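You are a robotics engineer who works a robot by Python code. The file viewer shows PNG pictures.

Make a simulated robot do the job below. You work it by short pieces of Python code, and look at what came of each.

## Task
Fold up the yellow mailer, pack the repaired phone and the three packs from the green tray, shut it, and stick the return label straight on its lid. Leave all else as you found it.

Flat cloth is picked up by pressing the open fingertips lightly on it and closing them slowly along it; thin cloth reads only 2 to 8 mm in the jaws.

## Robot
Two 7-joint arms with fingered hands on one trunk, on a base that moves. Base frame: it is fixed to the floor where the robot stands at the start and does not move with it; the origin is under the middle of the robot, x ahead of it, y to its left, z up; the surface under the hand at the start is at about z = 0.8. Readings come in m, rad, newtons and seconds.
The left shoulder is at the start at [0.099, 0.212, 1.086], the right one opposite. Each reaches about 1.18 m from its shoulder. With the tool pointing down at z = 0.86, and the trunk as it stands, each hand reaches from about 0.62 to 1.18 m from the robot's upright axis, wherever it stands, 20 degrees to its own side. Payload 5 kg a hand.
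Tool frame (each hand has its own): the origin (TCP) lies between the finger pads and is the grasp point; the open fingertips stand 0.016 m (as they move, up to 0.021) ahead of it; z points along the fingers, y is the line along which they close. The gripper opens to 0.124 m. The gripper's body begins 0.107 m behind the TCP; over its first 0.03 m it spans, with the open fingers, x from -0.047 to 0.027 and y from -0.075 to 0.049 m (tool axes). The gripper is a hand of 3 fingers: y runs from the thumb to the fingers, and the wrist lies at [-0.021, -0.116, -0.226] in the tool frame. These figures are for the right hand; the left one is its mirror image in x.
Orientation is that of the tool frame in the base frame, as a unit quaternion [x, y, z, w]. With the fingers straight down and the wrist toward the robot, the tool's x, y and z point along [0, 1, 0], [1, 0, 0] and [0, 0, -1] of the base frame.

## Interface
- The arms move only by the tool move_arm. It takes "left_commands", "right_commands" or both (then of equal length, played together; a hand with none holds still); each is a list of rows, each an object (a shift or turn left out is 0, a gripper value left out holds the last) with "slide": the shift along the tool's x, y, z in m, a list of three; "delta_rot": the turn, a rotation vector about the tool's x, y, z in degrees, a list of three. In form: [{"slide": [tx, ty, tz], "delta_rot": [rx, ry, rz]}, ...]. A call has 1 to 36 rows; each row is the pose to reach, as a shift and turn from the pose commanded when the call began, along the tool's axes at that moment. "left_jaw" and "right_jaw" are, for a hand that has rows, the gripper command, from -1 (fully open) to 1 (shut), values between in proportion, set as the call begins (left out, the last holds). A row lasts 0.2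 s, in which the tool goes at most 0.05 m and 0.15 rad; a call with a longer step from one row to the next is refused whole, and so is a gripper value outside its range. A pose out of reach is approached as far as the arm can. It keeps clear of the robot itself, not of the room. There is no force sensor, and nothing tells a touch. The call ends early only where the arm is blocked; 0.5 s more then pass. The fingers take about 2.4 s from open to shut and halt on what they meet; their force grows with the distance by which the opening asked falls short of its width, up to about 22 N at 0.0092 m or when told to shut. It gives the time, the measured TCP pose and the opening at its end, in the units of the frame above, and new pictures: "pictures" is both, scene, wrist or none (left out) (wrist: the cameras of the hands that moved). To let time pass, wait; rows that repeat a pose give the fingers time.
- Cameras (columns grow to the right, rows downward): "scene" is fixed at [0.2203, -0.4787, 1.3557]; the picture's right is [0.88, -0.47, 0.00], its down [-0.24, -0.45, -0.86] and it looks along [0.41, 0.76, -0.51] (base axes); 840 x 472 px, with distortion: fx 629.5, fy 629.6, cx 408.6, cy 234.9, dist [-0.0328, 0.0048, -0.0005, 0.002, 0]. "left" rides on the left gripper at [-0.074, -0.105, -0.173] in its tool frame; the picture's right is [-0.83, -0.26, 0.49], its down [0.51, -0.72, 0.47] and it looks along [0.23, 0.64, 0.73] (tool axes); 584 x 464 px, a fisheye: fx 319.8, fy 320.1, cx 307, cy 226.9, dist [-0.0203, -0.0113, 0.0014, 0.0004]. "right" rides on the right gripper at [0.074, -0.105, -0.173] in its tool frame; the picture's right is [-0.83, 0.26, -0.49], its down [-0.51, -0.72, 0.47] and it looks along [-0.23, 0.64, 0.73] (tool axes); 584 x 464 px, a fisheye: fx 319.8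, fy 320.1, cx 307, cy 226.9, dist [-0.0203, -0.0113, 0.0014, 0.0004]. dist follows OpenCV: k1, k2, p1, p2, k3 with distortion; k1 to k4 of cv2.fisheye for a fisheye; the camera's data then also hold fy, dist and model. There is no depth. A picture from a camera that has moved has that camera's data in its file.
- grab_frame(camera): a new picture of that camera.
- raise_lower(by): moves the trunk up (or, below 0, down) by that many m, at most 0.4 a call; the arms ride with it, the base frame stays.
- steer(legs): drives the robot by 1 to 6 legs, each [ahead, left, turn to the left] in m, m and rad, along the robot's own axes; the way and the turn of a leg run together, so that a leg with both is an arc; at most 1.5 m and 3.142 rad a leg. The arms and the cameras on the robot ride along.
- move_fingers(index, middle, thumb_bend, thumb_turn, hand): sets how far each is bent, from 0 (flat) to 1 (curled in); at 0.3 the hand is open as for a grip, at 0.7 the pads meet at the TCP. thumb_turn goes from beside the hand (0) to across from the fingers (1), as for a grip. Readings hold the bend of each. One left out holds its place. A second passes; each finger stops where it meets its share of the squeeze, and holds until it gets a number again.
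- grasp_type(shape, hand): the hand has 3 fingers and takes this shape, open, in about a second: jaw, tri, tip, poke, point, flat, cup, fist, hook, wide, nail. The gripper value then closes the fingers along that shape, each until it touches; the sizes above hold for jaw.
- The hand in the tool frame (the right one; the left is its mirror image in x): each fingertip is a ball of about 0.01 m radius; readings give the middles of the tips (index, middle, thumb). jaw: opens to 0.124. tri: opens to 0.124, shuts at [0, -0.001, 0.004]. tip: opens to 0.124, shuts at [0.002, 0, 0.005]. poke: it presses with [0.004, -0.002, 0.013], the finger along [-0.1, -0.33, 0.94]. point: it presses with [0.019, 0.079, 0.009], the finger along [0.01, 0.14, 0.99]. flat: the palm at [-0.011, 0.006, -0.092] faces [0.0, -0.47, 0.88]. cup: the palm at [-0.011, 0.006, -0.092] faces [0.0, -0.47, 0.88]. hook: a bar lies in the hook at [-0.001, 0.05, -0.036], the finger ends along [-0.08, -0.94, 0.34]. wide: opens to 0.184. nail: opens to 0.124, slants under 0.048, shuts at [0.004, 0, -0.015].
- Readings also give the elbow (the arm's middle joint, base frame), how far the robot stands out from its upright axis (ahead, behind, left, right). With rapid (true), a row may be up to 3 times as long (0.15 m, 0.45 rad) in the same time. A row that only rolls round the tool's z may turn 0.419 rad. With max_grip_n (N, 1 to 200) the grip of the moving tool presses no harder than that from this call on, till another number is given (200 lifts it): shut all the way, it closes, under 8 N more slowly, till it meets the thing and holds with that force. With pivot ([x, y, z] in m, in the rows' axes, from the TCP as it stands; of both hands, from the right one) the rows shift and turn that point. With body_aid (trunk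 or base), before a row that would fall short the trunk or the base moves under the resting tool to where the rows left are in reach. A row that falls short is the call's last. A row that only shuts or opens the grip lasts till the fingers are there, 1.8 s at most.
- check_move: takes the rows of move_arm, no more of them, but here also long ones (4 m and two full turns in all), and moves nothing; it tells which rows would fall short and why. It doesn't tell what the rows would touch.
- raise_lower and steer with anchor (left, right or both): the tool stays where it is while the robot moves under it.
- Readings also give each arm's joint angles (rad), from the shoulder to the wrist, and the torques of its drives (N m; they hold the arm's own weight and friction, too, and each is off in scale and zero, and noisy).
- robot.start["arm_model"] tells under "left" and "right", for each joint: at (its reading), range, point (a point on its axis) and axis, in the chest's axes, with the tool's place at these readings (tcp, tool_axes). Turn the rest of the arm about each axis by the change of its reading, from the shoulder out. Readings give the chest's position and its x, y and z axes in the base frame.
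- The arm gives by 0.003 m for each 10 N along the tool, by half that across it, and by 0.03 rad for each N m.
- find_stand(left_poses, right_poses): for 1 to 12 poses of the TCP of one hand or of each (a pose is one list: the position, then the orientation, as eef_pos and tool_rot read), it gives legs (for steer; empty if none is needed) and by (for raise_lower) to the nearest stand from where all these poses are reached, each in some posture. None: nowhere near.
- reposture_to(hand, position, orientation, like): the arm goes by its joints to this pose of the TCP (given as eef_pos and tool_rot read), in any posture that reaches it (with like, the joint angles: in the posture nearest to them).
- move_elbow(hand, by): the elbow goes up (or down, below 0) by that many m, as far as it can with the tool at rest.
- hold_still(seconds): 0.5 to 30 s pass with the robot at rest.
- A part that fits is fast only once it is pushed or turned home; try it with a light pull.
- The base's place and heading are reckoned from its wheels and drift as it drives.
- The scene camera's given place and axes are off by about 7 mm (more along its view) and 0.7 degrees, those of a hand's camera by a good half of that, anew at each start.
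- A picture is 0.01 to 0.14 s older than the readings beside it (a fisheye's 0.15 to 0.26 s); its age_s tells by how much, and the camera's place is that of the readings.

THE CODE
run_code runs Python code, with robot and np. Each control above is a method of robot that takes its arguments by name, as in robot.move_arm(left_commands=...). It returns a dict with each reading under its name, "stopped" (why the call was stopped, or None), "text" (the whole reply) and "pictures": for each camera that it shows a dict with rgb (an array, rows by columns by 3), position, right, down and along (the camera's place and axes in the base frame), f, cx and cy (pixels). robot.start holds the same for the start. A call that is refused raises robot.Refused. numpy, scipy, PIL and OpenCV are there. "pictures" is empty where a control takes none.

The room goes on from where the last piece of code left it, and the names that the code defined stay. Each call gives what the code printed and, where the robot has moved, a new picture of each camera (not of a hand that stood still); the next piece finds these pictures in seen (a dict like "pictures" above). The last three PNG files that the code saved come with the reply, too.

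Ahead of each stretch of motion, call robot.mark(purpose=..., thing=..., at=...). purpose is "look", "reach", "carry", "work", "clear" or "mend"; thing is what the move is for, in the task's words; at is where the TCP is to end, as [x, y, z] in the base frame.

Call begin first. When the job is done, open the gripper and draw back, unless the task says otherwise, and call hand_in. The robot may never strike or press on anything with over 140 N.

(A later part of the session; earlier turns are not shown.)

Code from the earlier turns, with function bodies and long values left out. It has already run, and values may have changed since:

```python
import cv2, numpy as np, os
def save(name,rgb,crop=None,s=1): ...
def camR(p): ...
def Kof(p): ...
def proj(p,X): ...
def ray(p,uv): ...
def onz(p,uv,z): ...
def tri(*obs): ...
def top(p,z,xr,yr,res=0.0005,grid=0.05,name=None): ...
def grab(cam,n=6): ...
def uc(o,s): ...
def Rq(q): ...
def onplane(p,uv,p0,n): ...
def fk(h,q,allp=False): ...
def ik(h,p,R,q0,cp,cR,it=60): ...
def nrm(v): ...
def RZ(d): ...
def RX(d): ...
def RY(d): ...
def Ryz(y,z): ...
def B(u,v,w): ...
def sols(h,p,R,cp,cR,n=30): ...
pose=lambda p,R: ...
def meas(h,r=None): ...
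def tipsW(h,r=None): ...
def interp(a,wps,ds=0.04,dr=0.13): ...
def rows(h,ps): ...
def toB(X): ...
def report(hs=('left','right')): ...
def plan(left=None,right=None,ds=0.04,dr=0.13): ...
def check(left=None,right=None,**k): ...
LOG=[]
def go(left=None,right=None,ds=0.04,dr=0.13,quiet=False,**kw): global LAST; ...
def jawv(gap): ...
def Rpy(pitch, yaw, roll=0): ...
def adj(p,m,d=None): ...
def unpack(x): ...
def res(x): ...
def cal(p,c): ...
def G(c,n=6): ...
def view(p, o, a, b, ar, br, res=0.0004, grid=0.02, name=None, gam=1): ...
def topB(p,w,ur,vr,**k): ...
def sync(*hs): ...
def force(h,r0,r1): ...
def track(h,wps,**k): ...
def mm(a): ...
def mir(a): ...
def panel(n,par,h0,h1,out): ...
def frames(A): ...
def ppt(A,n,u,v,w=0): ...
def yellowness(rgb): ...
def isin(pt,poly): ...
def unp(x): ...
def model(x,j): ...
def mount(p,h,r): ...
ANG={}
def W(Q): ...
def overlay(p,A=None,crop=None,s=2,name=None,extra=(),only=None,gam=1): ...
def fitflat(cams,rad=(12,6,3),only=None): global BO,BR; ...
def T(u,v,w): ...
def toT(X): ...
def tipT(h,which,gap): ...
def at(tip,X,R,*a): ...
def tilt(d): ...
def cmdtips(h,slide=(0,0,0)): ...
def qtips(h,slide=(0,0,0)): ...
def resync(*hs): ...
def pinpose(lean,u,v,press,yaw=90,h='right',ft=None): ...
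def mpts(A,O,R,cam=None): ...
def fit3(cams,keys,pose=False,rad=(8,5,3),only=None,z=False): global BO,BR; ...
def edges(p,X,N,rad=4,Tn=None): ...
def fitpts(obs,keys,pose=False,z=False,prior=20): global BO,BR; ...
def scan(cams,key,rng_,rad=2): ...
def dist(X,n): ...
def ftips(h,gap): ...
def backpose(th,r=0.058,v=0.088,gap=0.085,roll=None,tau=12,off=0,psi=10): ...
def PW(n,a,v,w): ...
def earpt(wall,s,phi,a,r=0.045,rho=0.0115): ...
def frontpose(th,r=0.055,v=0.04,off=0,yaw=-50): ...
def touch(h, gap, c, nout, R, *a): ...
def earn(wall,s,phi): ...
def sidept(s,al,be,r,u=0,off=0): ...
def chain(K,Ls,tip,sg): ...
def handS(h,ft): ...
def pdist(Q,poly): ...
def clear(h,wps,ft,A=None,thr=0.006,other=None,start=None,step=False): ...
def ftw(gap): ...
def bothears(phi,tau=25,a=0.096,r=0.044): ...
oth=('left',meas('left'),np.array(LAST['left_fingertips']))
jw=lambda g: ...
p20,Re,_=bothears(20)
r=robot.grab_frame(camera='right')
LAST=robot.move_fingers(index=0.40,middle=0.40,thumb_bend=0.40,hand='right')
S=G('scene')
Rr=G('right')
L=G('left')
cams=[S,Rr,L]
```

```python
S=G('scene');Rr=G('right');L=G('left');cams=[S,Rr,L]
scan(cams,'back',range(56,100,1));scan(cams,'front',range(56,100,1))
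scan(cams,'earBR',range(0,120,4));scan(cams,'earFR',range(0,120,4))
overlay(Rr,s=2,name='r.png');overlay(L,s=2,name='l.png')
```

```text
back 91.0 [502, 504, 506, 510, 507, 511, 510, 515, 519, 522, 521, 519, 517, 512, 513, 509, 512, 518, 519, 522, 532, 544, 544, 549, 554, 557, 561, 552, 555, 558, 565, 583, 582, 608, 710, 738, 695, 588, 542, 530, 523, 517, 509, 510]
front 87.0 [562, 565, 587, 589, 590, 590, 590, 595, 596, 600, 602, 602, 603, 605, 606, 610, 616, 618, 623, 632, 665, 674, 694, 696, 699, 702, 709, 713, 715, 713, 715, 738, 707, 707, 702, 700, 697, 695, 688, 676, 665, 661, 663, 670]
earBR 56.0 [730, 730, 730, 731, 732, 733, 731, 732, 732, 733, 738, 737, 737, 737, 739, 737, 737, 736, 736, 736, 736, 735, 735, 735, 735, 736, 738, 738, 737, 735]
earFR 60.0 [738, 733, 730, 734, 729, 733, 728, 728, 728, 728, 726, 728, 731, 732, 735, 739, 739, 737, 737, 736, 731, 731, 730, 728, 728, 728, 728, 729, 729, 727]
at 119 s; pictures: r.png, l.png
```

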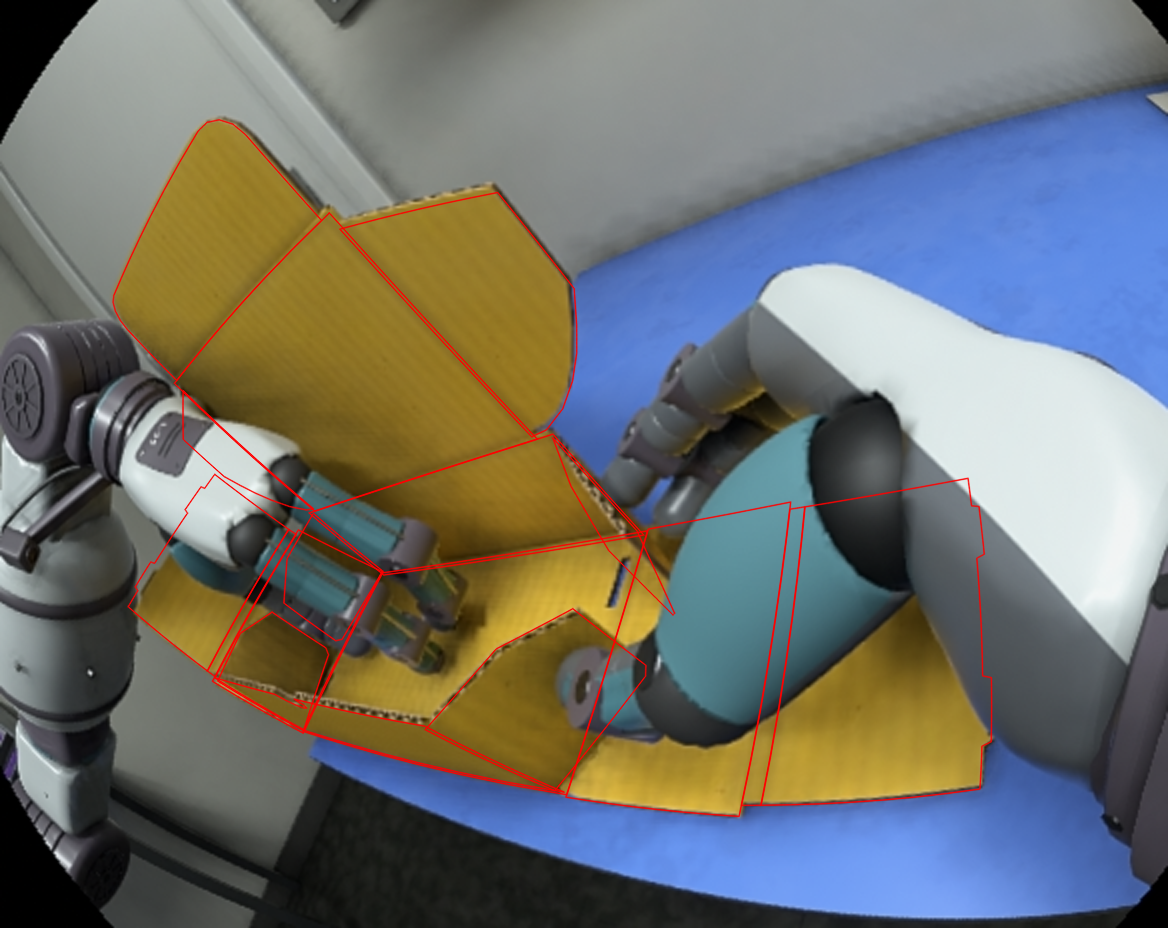

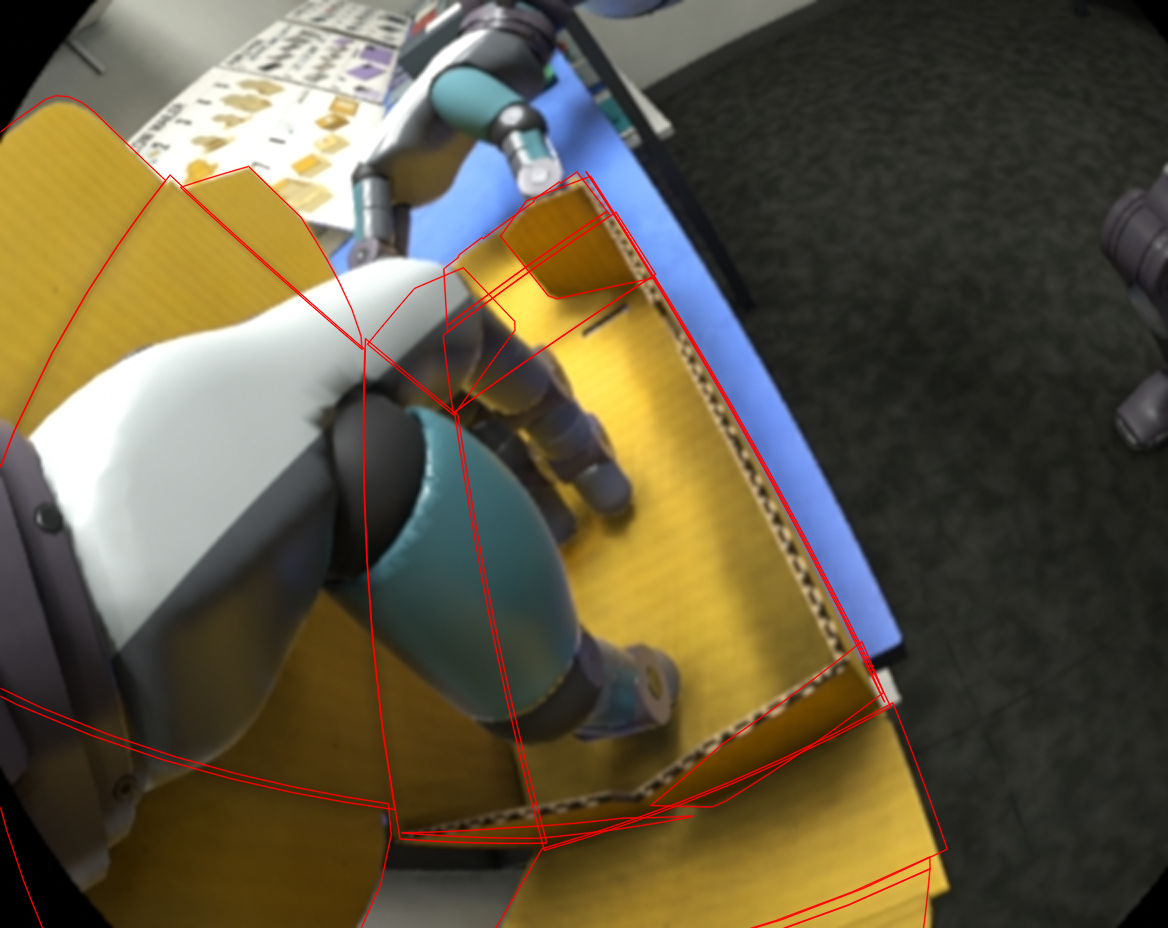

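```python
r0=LAST
go(right=[(B(0.000,-0.132,0.044),Re,0.004),(B(-0.002,-0.122,0.048),Re,0.005),(B(-0.002,-0.112,0.051),Re,0.005)],right_jaw=jw(0.056))
print(LAST['right_fingertips'],LAST['right_shape'],force('right',r0,LAST))
S=G('scene');Rr=G('right');L=G('left');cams=[S,Rr,L]
scan(cams,'back',range(56,100,1));scan(cams,'front',range(56,100,1))
scan(cams,'earBR',range(40,140,4));scan(cams,'earFR',range(40,140,4))
overlay(Rr,s=2,name='r.png');overlay(L,s=2,name='l.png')
```

```text
t 121.3 stopped: None
right tcp [0.5777 0.595  0.8544] B [-0.0029 -0.1139  0.0519] err mm [-0.9 -1.9  0.9] rot err deg [-0.   -0.06 -0.08] gap 0.0536 bend [0.5, 0.53, 0.54, 1.0]
   tipsB [[0.0369, -0.1059, 0.0581], [0.0343, -0.1168, 0.0356], [-0.0376, -0.1113, 0.05]] q [1.117, 0.864, -0.597, 2.121, 1.075, -0.656, 1.257] tau [27.53, 18.12, 12.68, 8.15, 0.42, 1.68, -0.34] elbow [0.1579, 0.0842, 0.8126]
[[0.009, 0.0398, 0.0047], [-0.016, 0.0372, 0.0043], [-0.0006, -0.0347, 0.0031]] wide [1.9 2.1 1.4]
back 77.0 [234, 234, 244, 248, 260, 260, 264, 270, 277, 279, 275, 273, 268, 277, 278, 290, 301, 338, 372, 414, 466, 515, 471, 371, 290, 271, 265, 263, 270, 266, 264, 258, 250, 239, 242, 244, 247, 239, 240, 240, 240, 241, 240, 242]
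front 70.0 [506, 505, 512, 513, 511, 507, 510, 515, 515, 521, 527, 536, 548, 588, 610, 596, 593, 550, 541, 536, 537, 535, 532, 533, 529, 527, 523, 520, 521, 525, 522, 515, 514, 513, 513, 513, 515, 521, 521, 524, 531, 537, 540, 540]
earBR 96.0 [610, 610, 611, 610, 610, 610, 610, 610, 611, 611, 611, 611, 611, 613, 615, 615, 614, 613, 612, 611, 611, 611, 611, 611, 611]
earFR 104.0 [615, 614, 614, 615, 615, 615, 615, 615, 616, 616, 616, 616, 615, 616, 617, 623, 626, 626, 621, 621, 619, 618, 617, 616, 616]
at 121 s; pictures: scene, right, r.png, l.png
```

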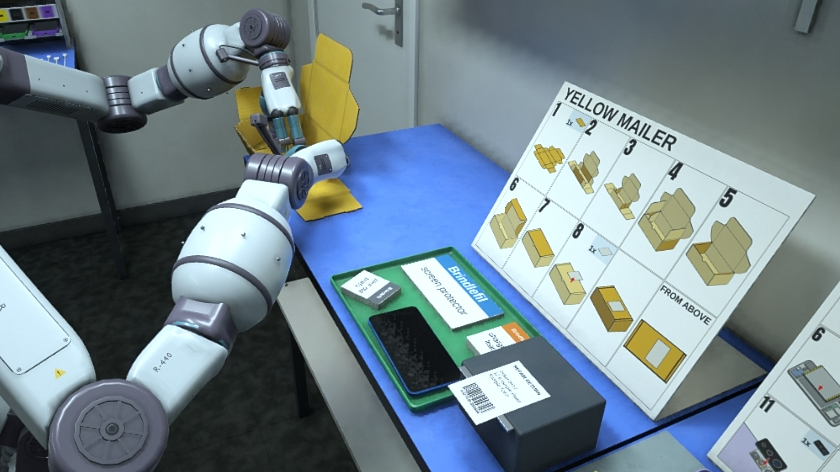

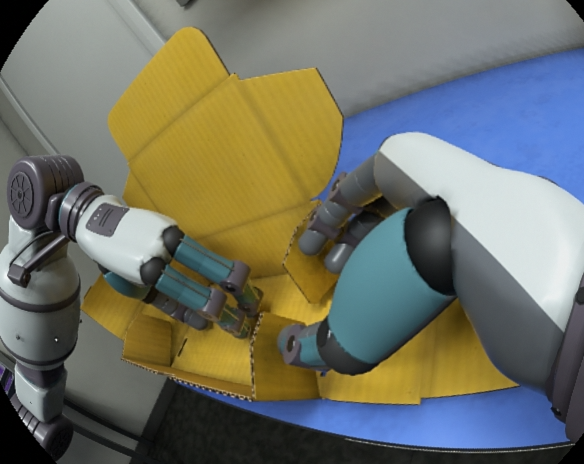

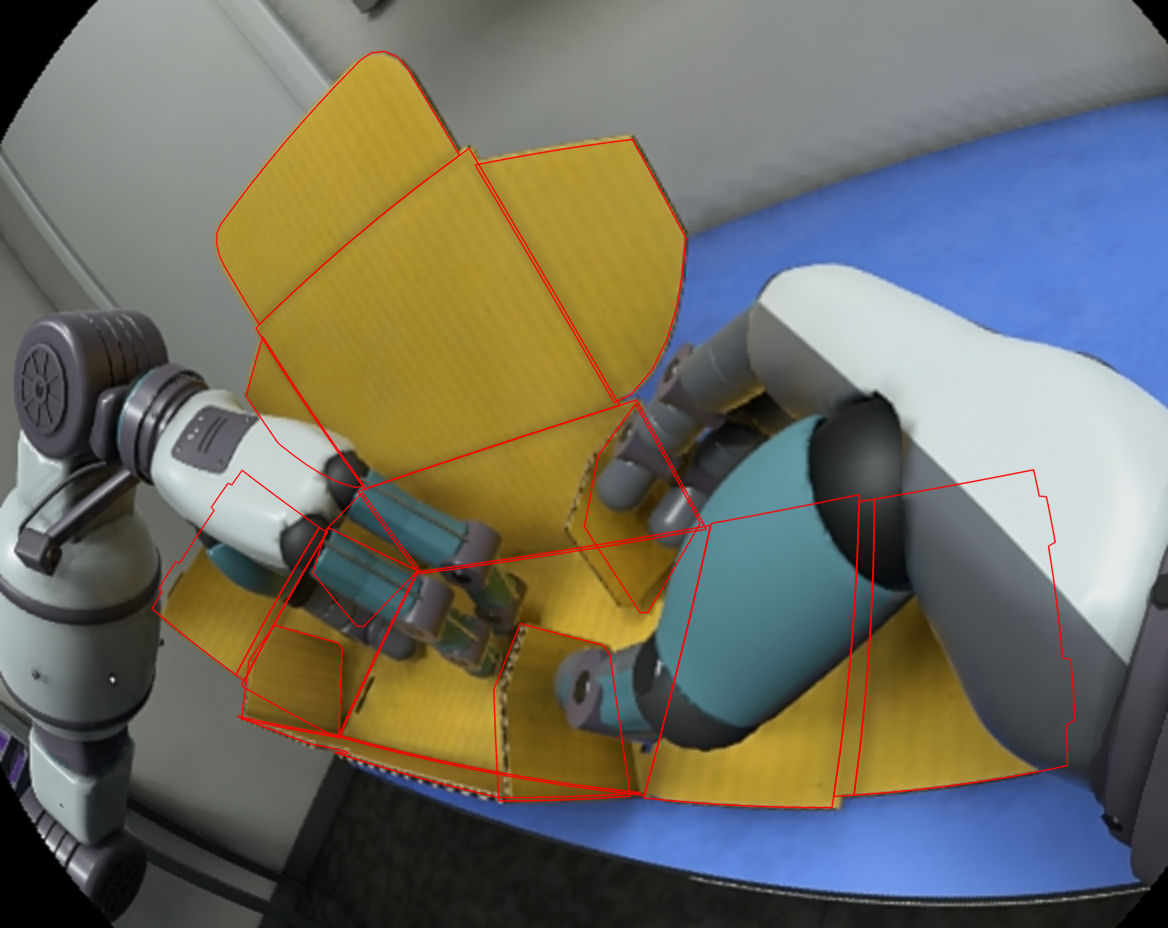

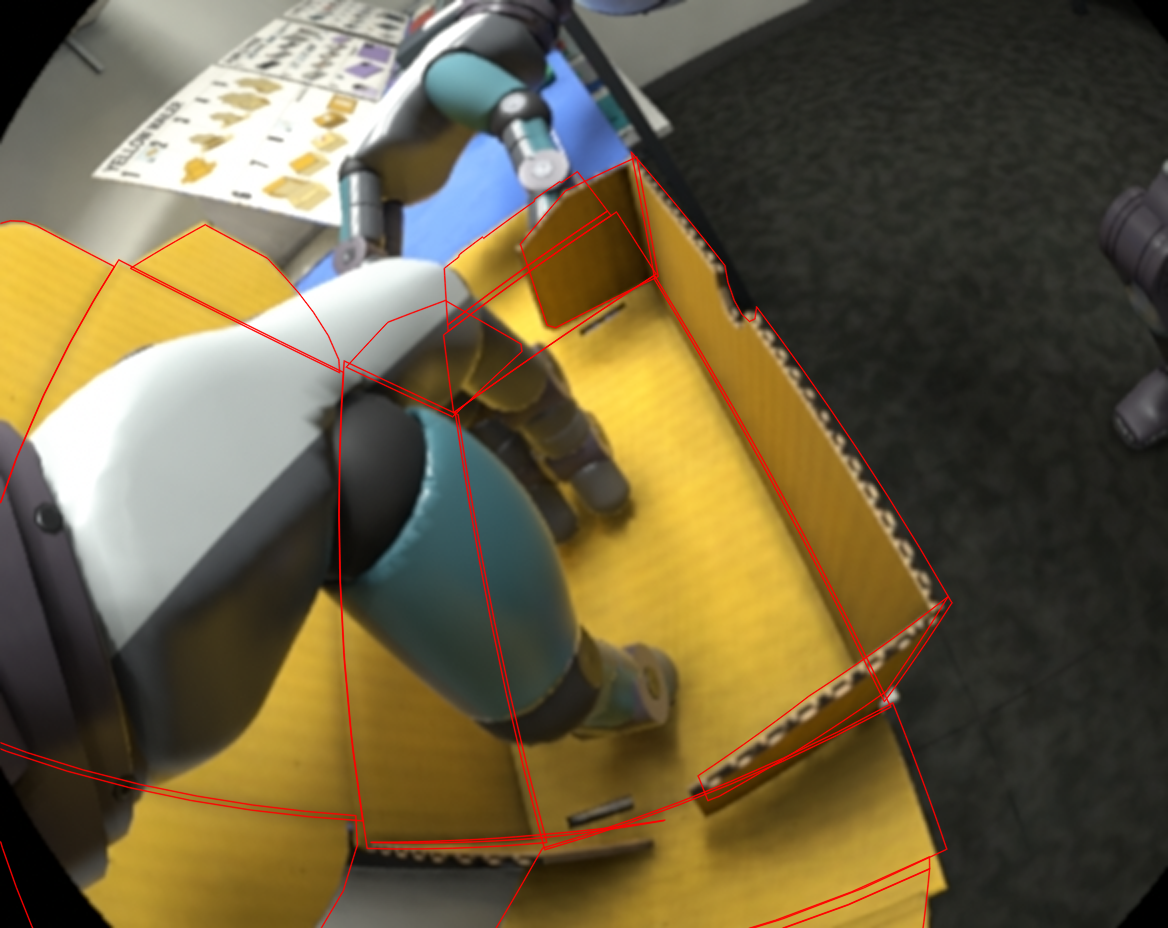

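```python
ANG['front']=63;ANG['back']=65
wp=[]
for phi in [120,135,150,162]:
    p,R,g=bothears(phi);A=dict(ANG);A['earFR']=phi;A['earBR']=phi
    print(phi,toB(p).round(4),round(g,4),end=' ');clear('right',[(p,R)],ftw(g),A,thr=0.004,other=oth)
    wp.append((p,R,0.009))
r0=LAST
go(right=wp,right_jaw=jw(0.086))
print(LAST['right_fingertips'],LAST['right_shape'],force('right',r0,LAST))
S=G('scene');Rr=G('right');L=G('left');cams=[S,Rr,L]
scan(cams,'back',range(46,90,1));scan(cams,'front',range(46,90,1))
scan(cams,'earBR',range(110,180,4));scan(cams,'earFR',range(110,180,4))
overlay(Rr,s=2,name='r.png');overlay(L,s=2,name='l.png')
```

```text
120 [-0.0026 -0.0967  0.0514] 0.0507 0 [('indextip', 'earBR', 0), ('thumbtip', 'earFR', 0)]
135 [-0.0012 -0.0857  0.0493] 0.0619 0 [('indextip', 'earBR', 0), ('thumbtip', 'earFR', 0)]
150 [-0.002  -0.0763  0.046 ] 0.0733 0 [('middletip', 'earBR', 0), ('thumbtip', 'earFR', 0)]
162 [-0.0028 -0.0704  0.0426] 0.0849 0 [('middle2', 'earBR', -1), ('thumbtip', 'earFR', 0)]
t 123.2 stopped: None
right tcp [0.5785 0.6375 0.845 ] B [-0.0024 -0.0714  0.0425] err mm [ 0.3 -1.  -0.1] rot err deg [ 0.04 -0.01 -0.15] gap 0.0753 bend [0.45, 0.45, 0.46, 0.99]
   tipsB [[0.0457, -0.0632, 0.0478], [0.0464, -0.0735, 0.0269], [-0.0461, -0.067, 0.0418]] q [1.122, 0.768, -0.621, 2.121, 0.951, -0.707, 1.318] tau [28.21, 15.31, 12.06, 7.97, 0.26, 1.47, -0.39] elbow [0.1735, 0.1202, 0.7836]
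[[0.0083, 0.0481, 0.0053], [-0.015, 0.0488, 0.0048], [0.0012, -0.0437, 0.0041]] wide [ 3.9  5.6 -1.4]
back 50.0 [278, 295, 319, 343, 449, 449, 416, 367, 333, 305, 280, 261, 249, 245, 245, 249, 255, 255, 255, 250, 250, 243, 240, 239, 235, 237, 235, 235, 235, 235, 237, 237, 233, 233, 229, 229, 230, 231, 229, 231, 227, 226, 231, 237]
front 53.0 [484, 485, 502, 524, 527, 524, 536, 556, 544, 533, 536, 477, 458, 457, 455, 453, 451, 449, 446, 445, 441, 438, 438, 434, 432, 433, 432, 431, 432, 432, 433, 432, 433, 432, 437, 439, 441, 439, 437, 437, 435, 442, 445, 454]
earBR 114.0 [556, 557, 556, 556, 556, 555, 556, 556, 555, 555, 555, 555, 555, 554, 554, 552, 553, 553]
earFR 170.0 [557, 557, 556, 555, 555, 552, 552, 554, 552, 552, 553, 551, 554, 554, 554, 558, 553, 556]
at 124 s; pictures: scene, right, r.png, l.png
```

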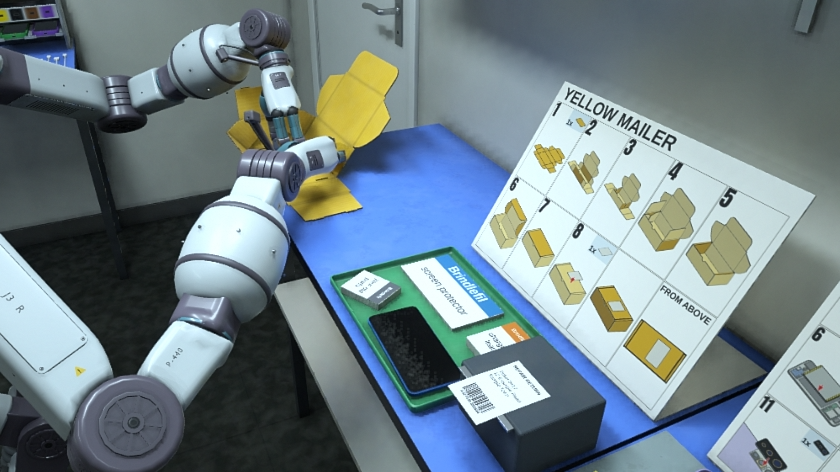

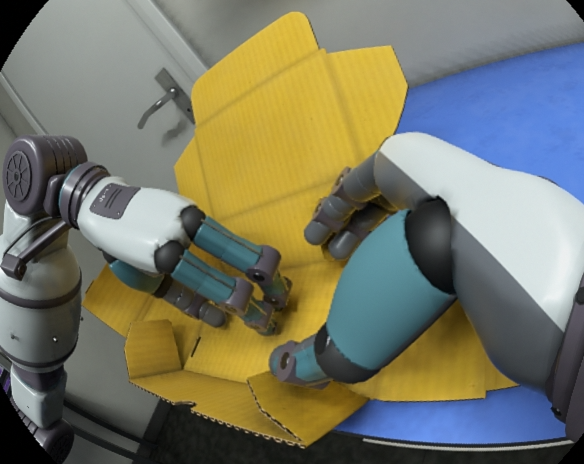

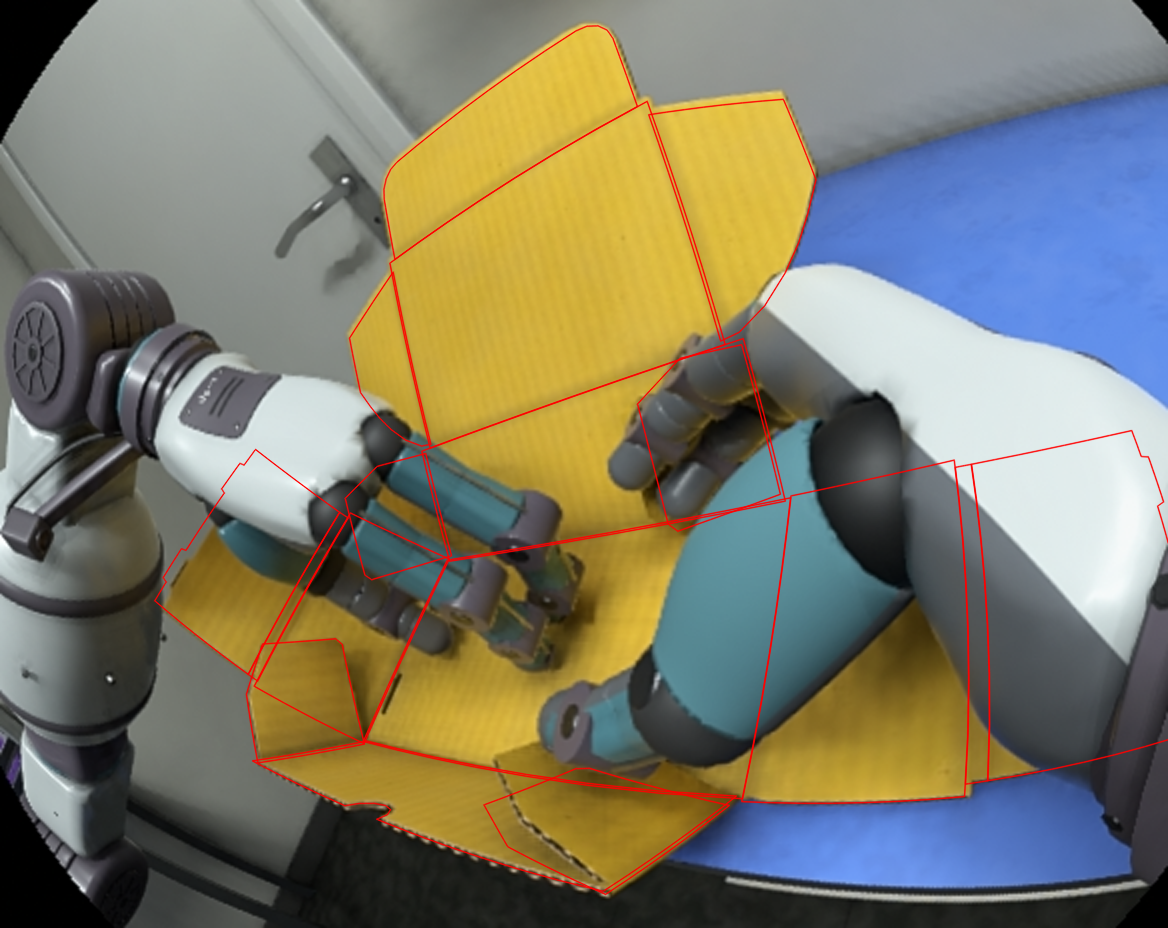

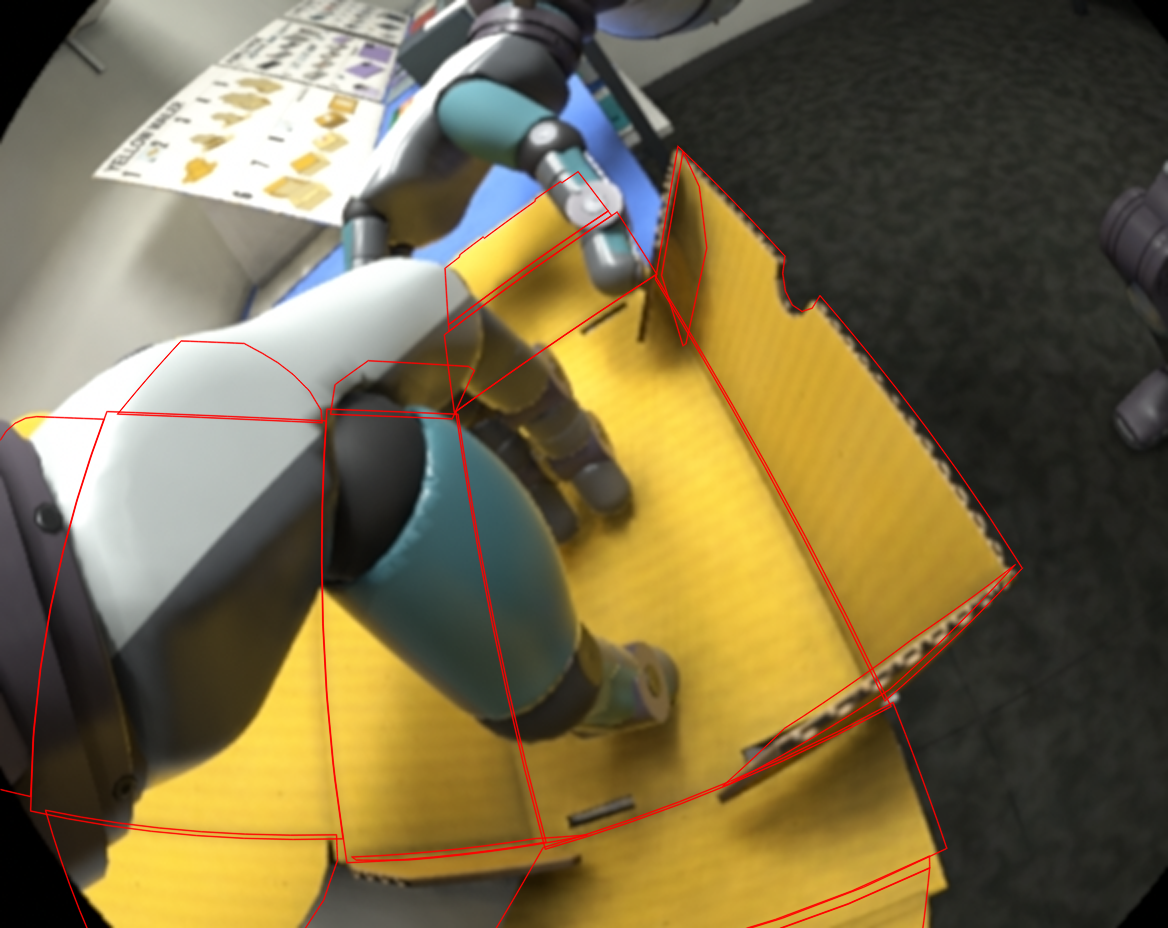

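```python
robot.mark(purpose='reach',thing='mailer: front and back walls',at=B(0.004,-0.135,0.03).tolist())
go(right=[(B(0.0,-0.11,0.044),Re,0.03),(B(0.004,-0.138,0.036),Re,0.015),(B(0.004,-0.138,0.028),Re,0.004)],right_jaw=-1)
print(LAST['right_fingertips'],LAST['right_shape'])
S=G('scene');Rr=G('right');L=G('left');cams=[S,Rr,L]
ANG['earFR']=72;ANG['earBR']=72
scan(cams,'back',range(46,70,1));scan(cams,'front',range(46,70,1))
scan(cams,'earBR',range(50,100,4));scan(cams,'earFR',range(50,100,4))
fit3(cams,['back','front','lid','earFR','earBR','outL','earFL','earBL'],pose=True,rad=(4,3,2))
overlay(Rr,s=2,name='r.png');overlay(L,s=2,name='l.png')
```

```text
t 125.5 stopped: None
right tcp [0.5849 0.5708 0.8314] B [ 0.0045 -0.138   0.0289] err mm [ 0.5 -0.   0.9] rot err deg [-0.   -0.06 -0.08] gap 0.1838 bend [0.15, 0.16, 0.0, 1.0]
   tipsB [[0.1056, -0.1516, 0.0442], [0.1066, -0.1607, 0.0232], [-0.098, -0.1553, 0.0377]] q [1.082, 0.901, -0.595, 2.075, 1.164, -0.593, 1.152] tau [27.06, 20.22, 13.64, 7.65, 0.18, 1.54, -0.32] elbow [0.1417, 0.076, 0.8163]
[[0.0081, 0.1012, -0.0186], [-0.0148, 0.1022, -0.018], [0.0007, -0.1024, -0.0196]] wide
back 51.0 [425, 453, 468, 520, 623, 638, 628, 542, 471, 438, 404, 389, 385, 377, 385, 385, 394, 395, 395, 398, 393, 377, 369, 365]
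front 53.0 [536, 537, 543, 548, 600, 610, 628, 638, 629, 622, 620, 622, 580, 536, 523, 519, 520, 523, 518, 513, 507, 507, 503, 500]
earBR 58.0 [624, 638, 647, 641, 639, 638, 637, 637, 637, 636, 636, 636, 636]
earFR 82.0 [646, 646, 646, 645, 651, 648, 645, 651, 653, 653, 653, 650, 649]
fit {'back': 53.0, 'front': 54.7, 'lid': -1.4, 'earFR': 88.1, 'earBR': 58.5, 'outL': 44.1, 'earFL': 81.0, 'earBL': 79.3} n {'back': 24, 'front': 100, 'lid': 8, 'earFR': 29, 'earBR': 33, 'outL': 14, 'earFL': 28, 'earBL': 19} BO [0.5809 0.7066 0.8025] yaw -0.56 res 0.27
at 126 s; pictures: scene, right, r.png, l.png
```

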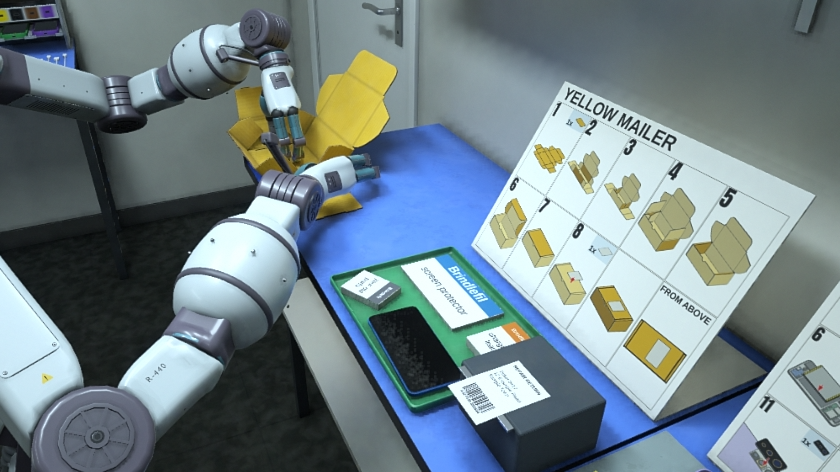

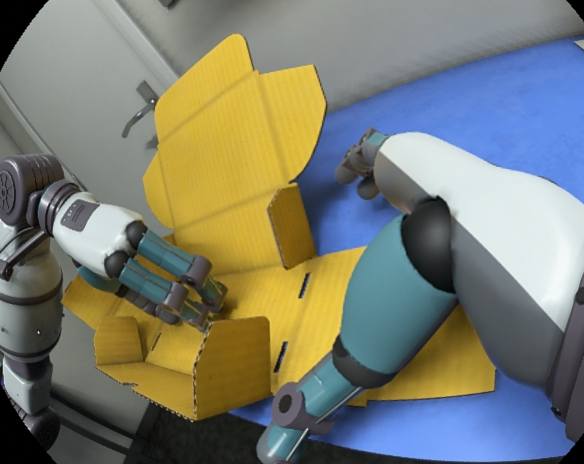

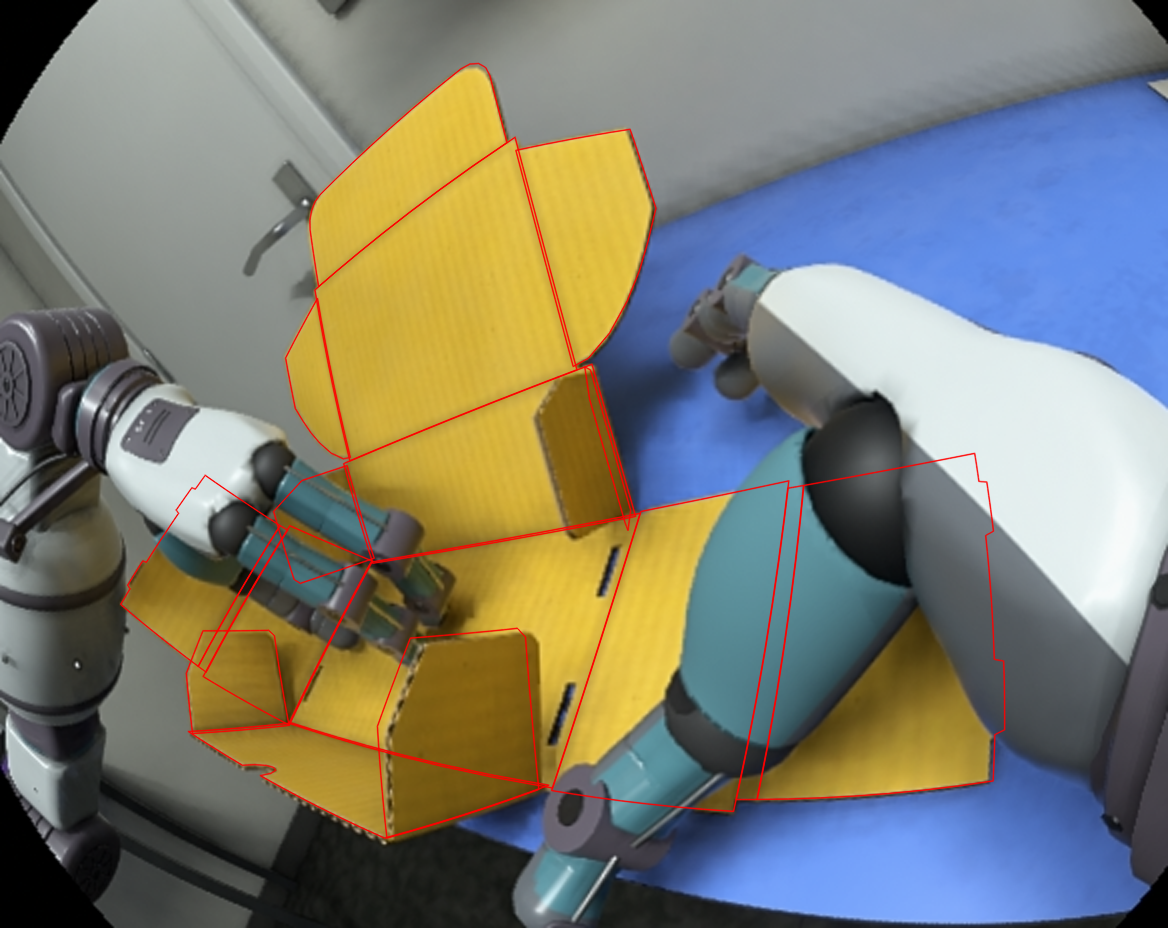

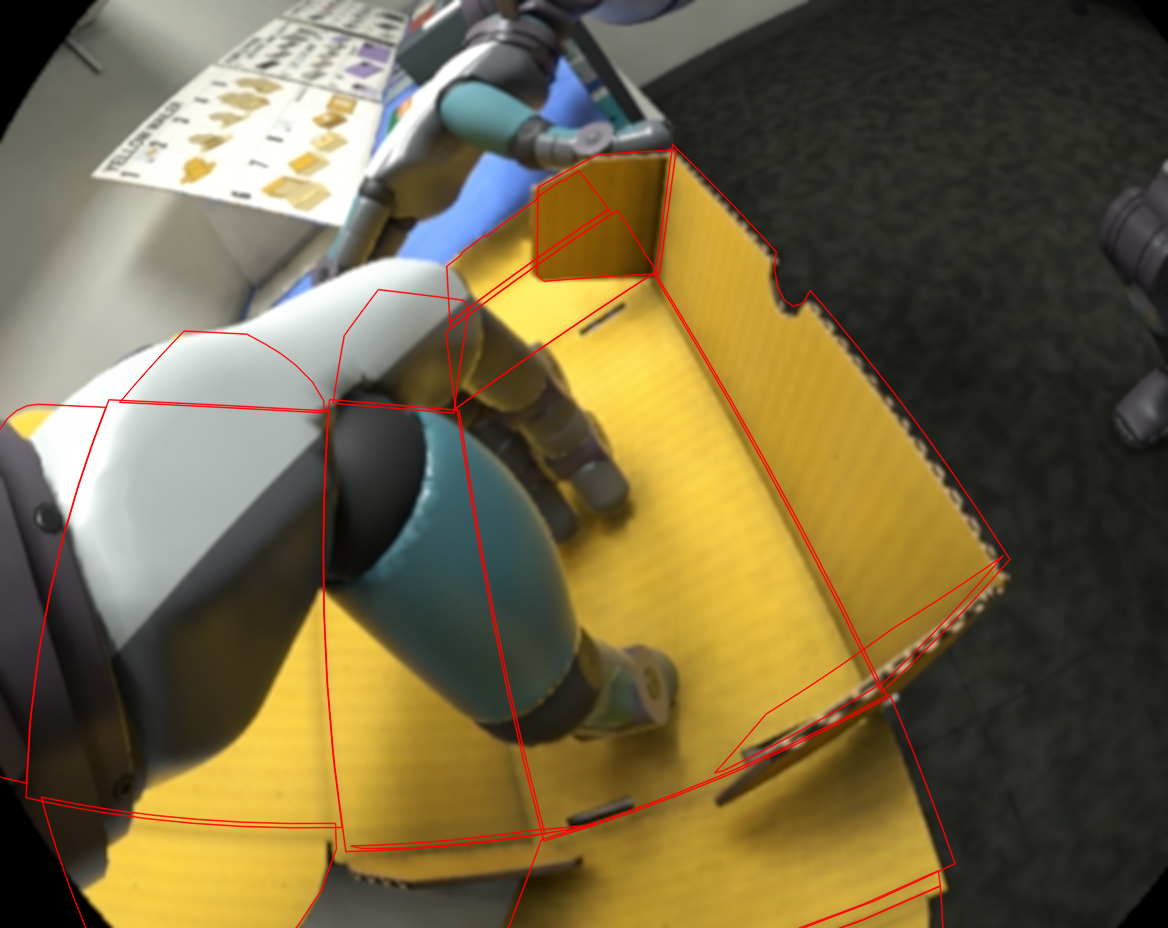

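```python
BO=np.array([0.5815,0.7089,0.8025]);BR=RZ(-0.43)
ANG.update(back=51,front=53.5,lid=0.5,earFR=88,earBR=88,outL=52.5,earFL=80,earBL=80)
ftW=np.array([[0.0081,0.1015,-0.019],[-0.0155,0.1022,-0.018],[0.0005,-0.1024,-0.0196]])
def Rside(tau,roll=0): return BR@RY(roll)@Ryz([1,0,0],[0,np.cos(np.radians(tau)),-np.sin(np.radians(tau))])
for tau in (15,25,35):
  for roll in (0,-2):
    R=Rside(tau,roll)
    d=toB(BO+ftW@R.T)
    p=np.array([0.005,-0.100-d[:,1].mean(),0.0115-d[1,2]])
    print(tau,roll,p.round(4),(d+p).round(4).tolist(),end=' ');clear('right',[(B(*p),R)],ftW,thr=0.008)
A=dict(ANG);A.update(front=87,back=87)
for tau in (15,25,35):
  for dep in (0.006,0.012,0.02):
    R=Rside(tau);ft=ftw(0.132);d=toB(BO+ft@R.T)
    p=np.array([0.0,-0.106+dep-d[2,1],0.042-d[2,2]])
    print(tau,dep,p.round(4),(d+p).round(4).tolist(),end=' ');clear('right',[(B(*p),R)],ft,A,thr=0.004)
```

```text
15 0 [ 0.005  -0.0812  0.0218] [[0.1065, -0.0974, 0.0346], [0.1072, -0.1026, 0.0115], [-0.0974, -0.1, 0.0274]] 0 [('thumbtip', 'front', -2), ('thumbtip', 'earFR', -1), ('indextip', 'back', -1), ('indextip', 'earBR', -1), ('palm', 'inR', 2), ('palm', 'stripR', 3), ('middletip', 'table', 3), ('palm', 'outR', 5), ('index2', 'wingR', 5), ('indextip', 'lid', 5)]
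15 -2 [ 0.005  -0.0812  0.0182] [[0.106, -0.0974, 0.0345], [0.1075, -0.1026, 0.0115], [-0.0975, -0.1, 0.0202]] 0 [('wrist', 'inR', -2), ('indextip', 'back', -1), ('indextip', 'earBR', -1), ('palm', 'stripR', 0), ('wrist', 'table', 1), ('thumbtip', 'front', 2), ('palm', 'outR', 2), ('thumbtip', 'earFR', 3), ('index2', 'wingR', 5), ('indextip', 'lid', 5)]
25 0 [ 0.005  -0.0819  0.0179] [[0.1065, -0.0957, 0.0333], [0.1072, -0.1048, 0.0115], [-0.0974, -0.0995, 0.0267]] 0 [('thumbtip', 'front', -3), ('thumbtip', 'earFR', -3), ('index2', 'back', -2), ('index2', 'earBR', -2), ('index2', 'wingR', 3), ('middletip', 'table', 3), ('indextip', 'lid', 4)]
25 -2 [ 0.005  -0.0819  0.0144] [[0.1059, -0.0957, 0.0333], [0.1074, -0.1048, 0.0115], [-0.0976, -0.0995, 0.0195]] 0 [('index2', 'back', -3), ('index2', 'earBR', -2), ('thumbtip', 'front', 1), ('thumbtip', 'earFR', 1), ('index2', 'wingR', 3), ('middletip', 'table', 3), ('indextip', 'lid', 4)]
35 0 [ 0.005  -0.0832  0.0139] [[0.1065, -0.0941, 0.0314], [0.1072, -0.1069, 0.0115], [-0.0974, -0.099, 0.0255]] 0 [('thumbtip', 'front', -4), ('index2', 'back', -4), ('thumbtip', 'earFR', -4), ('index2', 'earBR', -3), ('index2', 'wingR', 0), ('index2', 'lid', 3), ('middletip', 'table', 3)]
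35 -2 [ 0.005  -0.0832  0.0103] [[0.1058, -0.0941, 0.0314], [0.1072, -0.1069, 0.0115], [-0.0977, -0.099, 0.0184]] 0 [('index2', 'back', -4), ('index2', 'earBR', -4), ('thumb2', 'front', 0), ('index2', 'wingR', 0), ('thumb2', 'earFR', 1), ('index2', 'lid', 3), ('middletip', 'table', 3)]
15 0.006 [ 0.     -0.1016  0.0424] [[0.0755, -0.0968, 0.05], [0.0755, -0.1032, 0.0263], [-0.076, -0.1, 0.042]] 0 [('thumbtip', 'front', -3), ('thumbtip', 'earFR', -2), ('indextip', 'back', -1), ('indextip', 'earBR', -1)]
15 0.012 [ 0.     -0.0956  0.0424] [[0.0755, -0.0908, 0.05], [0.0755, -0.0972, 0.0263], [-0.076, -0.094, 0.042]] 0 [('thumbtip', 'front', -4), ('thumbtip', 'earFR', -4), ('index2', 'back', -2), ('index2', 'earBR', -2)]
15 0.02 [ 0.     -0.0876  0.0424] [[0.0755, -0.0828, 0.05], [0.0755, -0.0892, 0.0263], [-0.076, -0.086, 0.042]] 0 [('thumb2', 'front', -10), ('thumb2', 'earFR', -9), ('index2', 'back', -4), ('index2', 'earBR', -4), ('index2', 'wingR', 3), ('index2', 'lid', 4)]
25 0.006 [ 0.     -0.1015  0.0427] [[0.0755, -0.0955, 0.0493], [0.0755, -0.1059, 0.0271], [-0.076, -0.1, 0.042]] 0 [('thumbtip', 'front', -3), ('thumbtip', 'earFR', -3), ('index2', 'back', -1), ('indextip', 'earBR', -1), ('index2', 'wingR', 3)]
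25 0.012 [ 0.     -0.0955  0.0427] [[0.0755, -0.0895, 0.0493], [0.0755, -0.0999, 0.0271], [-0.076, -0.094, 0.042]] 0 [('thumb2', 'front', -5), ('thumbtip', 'earFR', -4), ('index2', 'back', -2), ('index2', 'earBR', -2), ('index2', 'wingR', 1)]
25 0.02 [ 0.     -0.0875  0.0427] [[0.0755, -0.0815, 0.0493], [0.0755, -0.0919, 0.0271], [-0.076, -0.086, 0.042]] 0 [('thumb2', 'front', -11), ('thumb2', 'earFR', -11), ('index2', 'back', -5), ('index2', 'earBR', -5), ('index1', 'wingR', -4), ('index2', 'lid', 0)]
35 0.006 [ 0.     -0.1014  0.043 ] [[0.0755, -0.0943, 0.0484], [0.0755, -0.1084, 0.0283], [-0.076, -0.1, 0.042]] 0 [('thumbtip', 'front', -4), ('thumbtip', 'earFR', -3), ('index1', 'wingR', -3), ('index2', 'back', -2), ('index2', 'earBR', -2)]
35 0.012 [ 0.     -0.0954  0.043 ] [[0.0755, -0.0883, 0.0484], [0.0755, -0.1024, 0.0283], [-0.076, -0.094, 0.042]] 0 [('thumb2', 'front', -8), ('index1', 'wingR', -7), ('thumb2', 'earFR', -7), ('index2', 'back', -4), ('index2', 'earBR', -4), ('index2', 'lid', 2)]
35 0.02 [ 0.     -0.0874  0.043 ] [[0.0755, -0.0803, 0.0484], [0.0755, -0.0944, 0.0283], [-0.076, -0.086, 0.042]] 0 [('thumb2', 'front', -11), ('thumb2', 'earFR', -11), ('index1', 'wingR', -11), ('index2', 'back', -7), ('index2', 'earBR', -5), ('index2', 'lid', -3)]
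at 126 s; pictures: none, as the robot has not moved
```

```python
Ra=Rside(24,-2);Rb=Rside(20,0)
w1=[(B(0.0055,-0.115,0.0165),Ra,0.02),(B(0.0055,-0.084,0.0150),Ra,0.012)]
clear('right',w1,ftW,thr=0.004,step=True);track('right',w1)
r0=LAST
go(right=w1)
print(force('right',r0,LAST))
S=G('scene');Rr=G('right');L=G('left');cams=[S,Rr,L]
scan(cams,'back',range(46,70,1));scan(cams,'front',range(46,70,1))
overlay(Rr,s=2,name='r.png');overlay(L,s=2,name='l.png')
```

```text
5 steps [('indextip', 'back', 1, 3), ('indextip', 'earBR', -1, 4), ('thumbtip', 'front', 2, 4), ('index2', 'back', -1, 4), ('thumbtip', 'earFR', 2, 4), ('index2', 'wingR', 4, 4), ('middletip', 'table', 4, 4)]
right q [ 1.06  0.85 -0.61  2.07  1.09 -0.56  1.15] err 0.0000 margin 0.45 elbow [0.142 0.092 0.798] wrist [0.466 0.38  0.887]
right q [ 1.07  0.78 -0.62  2.07  1.   -0.6   1.21] err 0.0000 margin 0.44 elbow [0.154 0.116 0.778] wrist [0.467 0.411 0.886]
t 127.0 stopped: None
right tcp [0.5859 0.6233 0.8195] B [ 0.005  -0.0856  0.017 ] err mm [-0.5 -1.6  2. ] rot err deg [-0.01 -0.11  0.41] gap 0.1838 bend [0.15, 0.16, 0.0, 1.0]
   tipsB [[0.1057, -0.0998, 0.0366], [0.1076, -0.1073, 0.0146], [-0.0992, -0.1052, 0.0211]] q [1.084, 0.787, -0.63, 2.07, 1.012, -0.6, 1.206] tau [27.88, 15.28, 11.76, 9.71, 0.37, 1.81, -0.33] elbow [0.1586, 0.1137, 0.784]
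[ 3.3  9.8 -0.5]
back 54.0 [332, 333, 342, 359, 363, 395, 423, 470, 561, 558, 502, 435, 378, 355, 340, 332, 328, 327, 333, 339, 338, 332, 327, 326]
front 54.0 [456, 460, 461, 462, 467, 517, 523, 547, 568, 553, 557, 548, 536, 506, 470, 465, 460, 461, 459, 459, 455, 453, 454, 449]
at 127 s; pictures: scene, right, r.png, l.png
```

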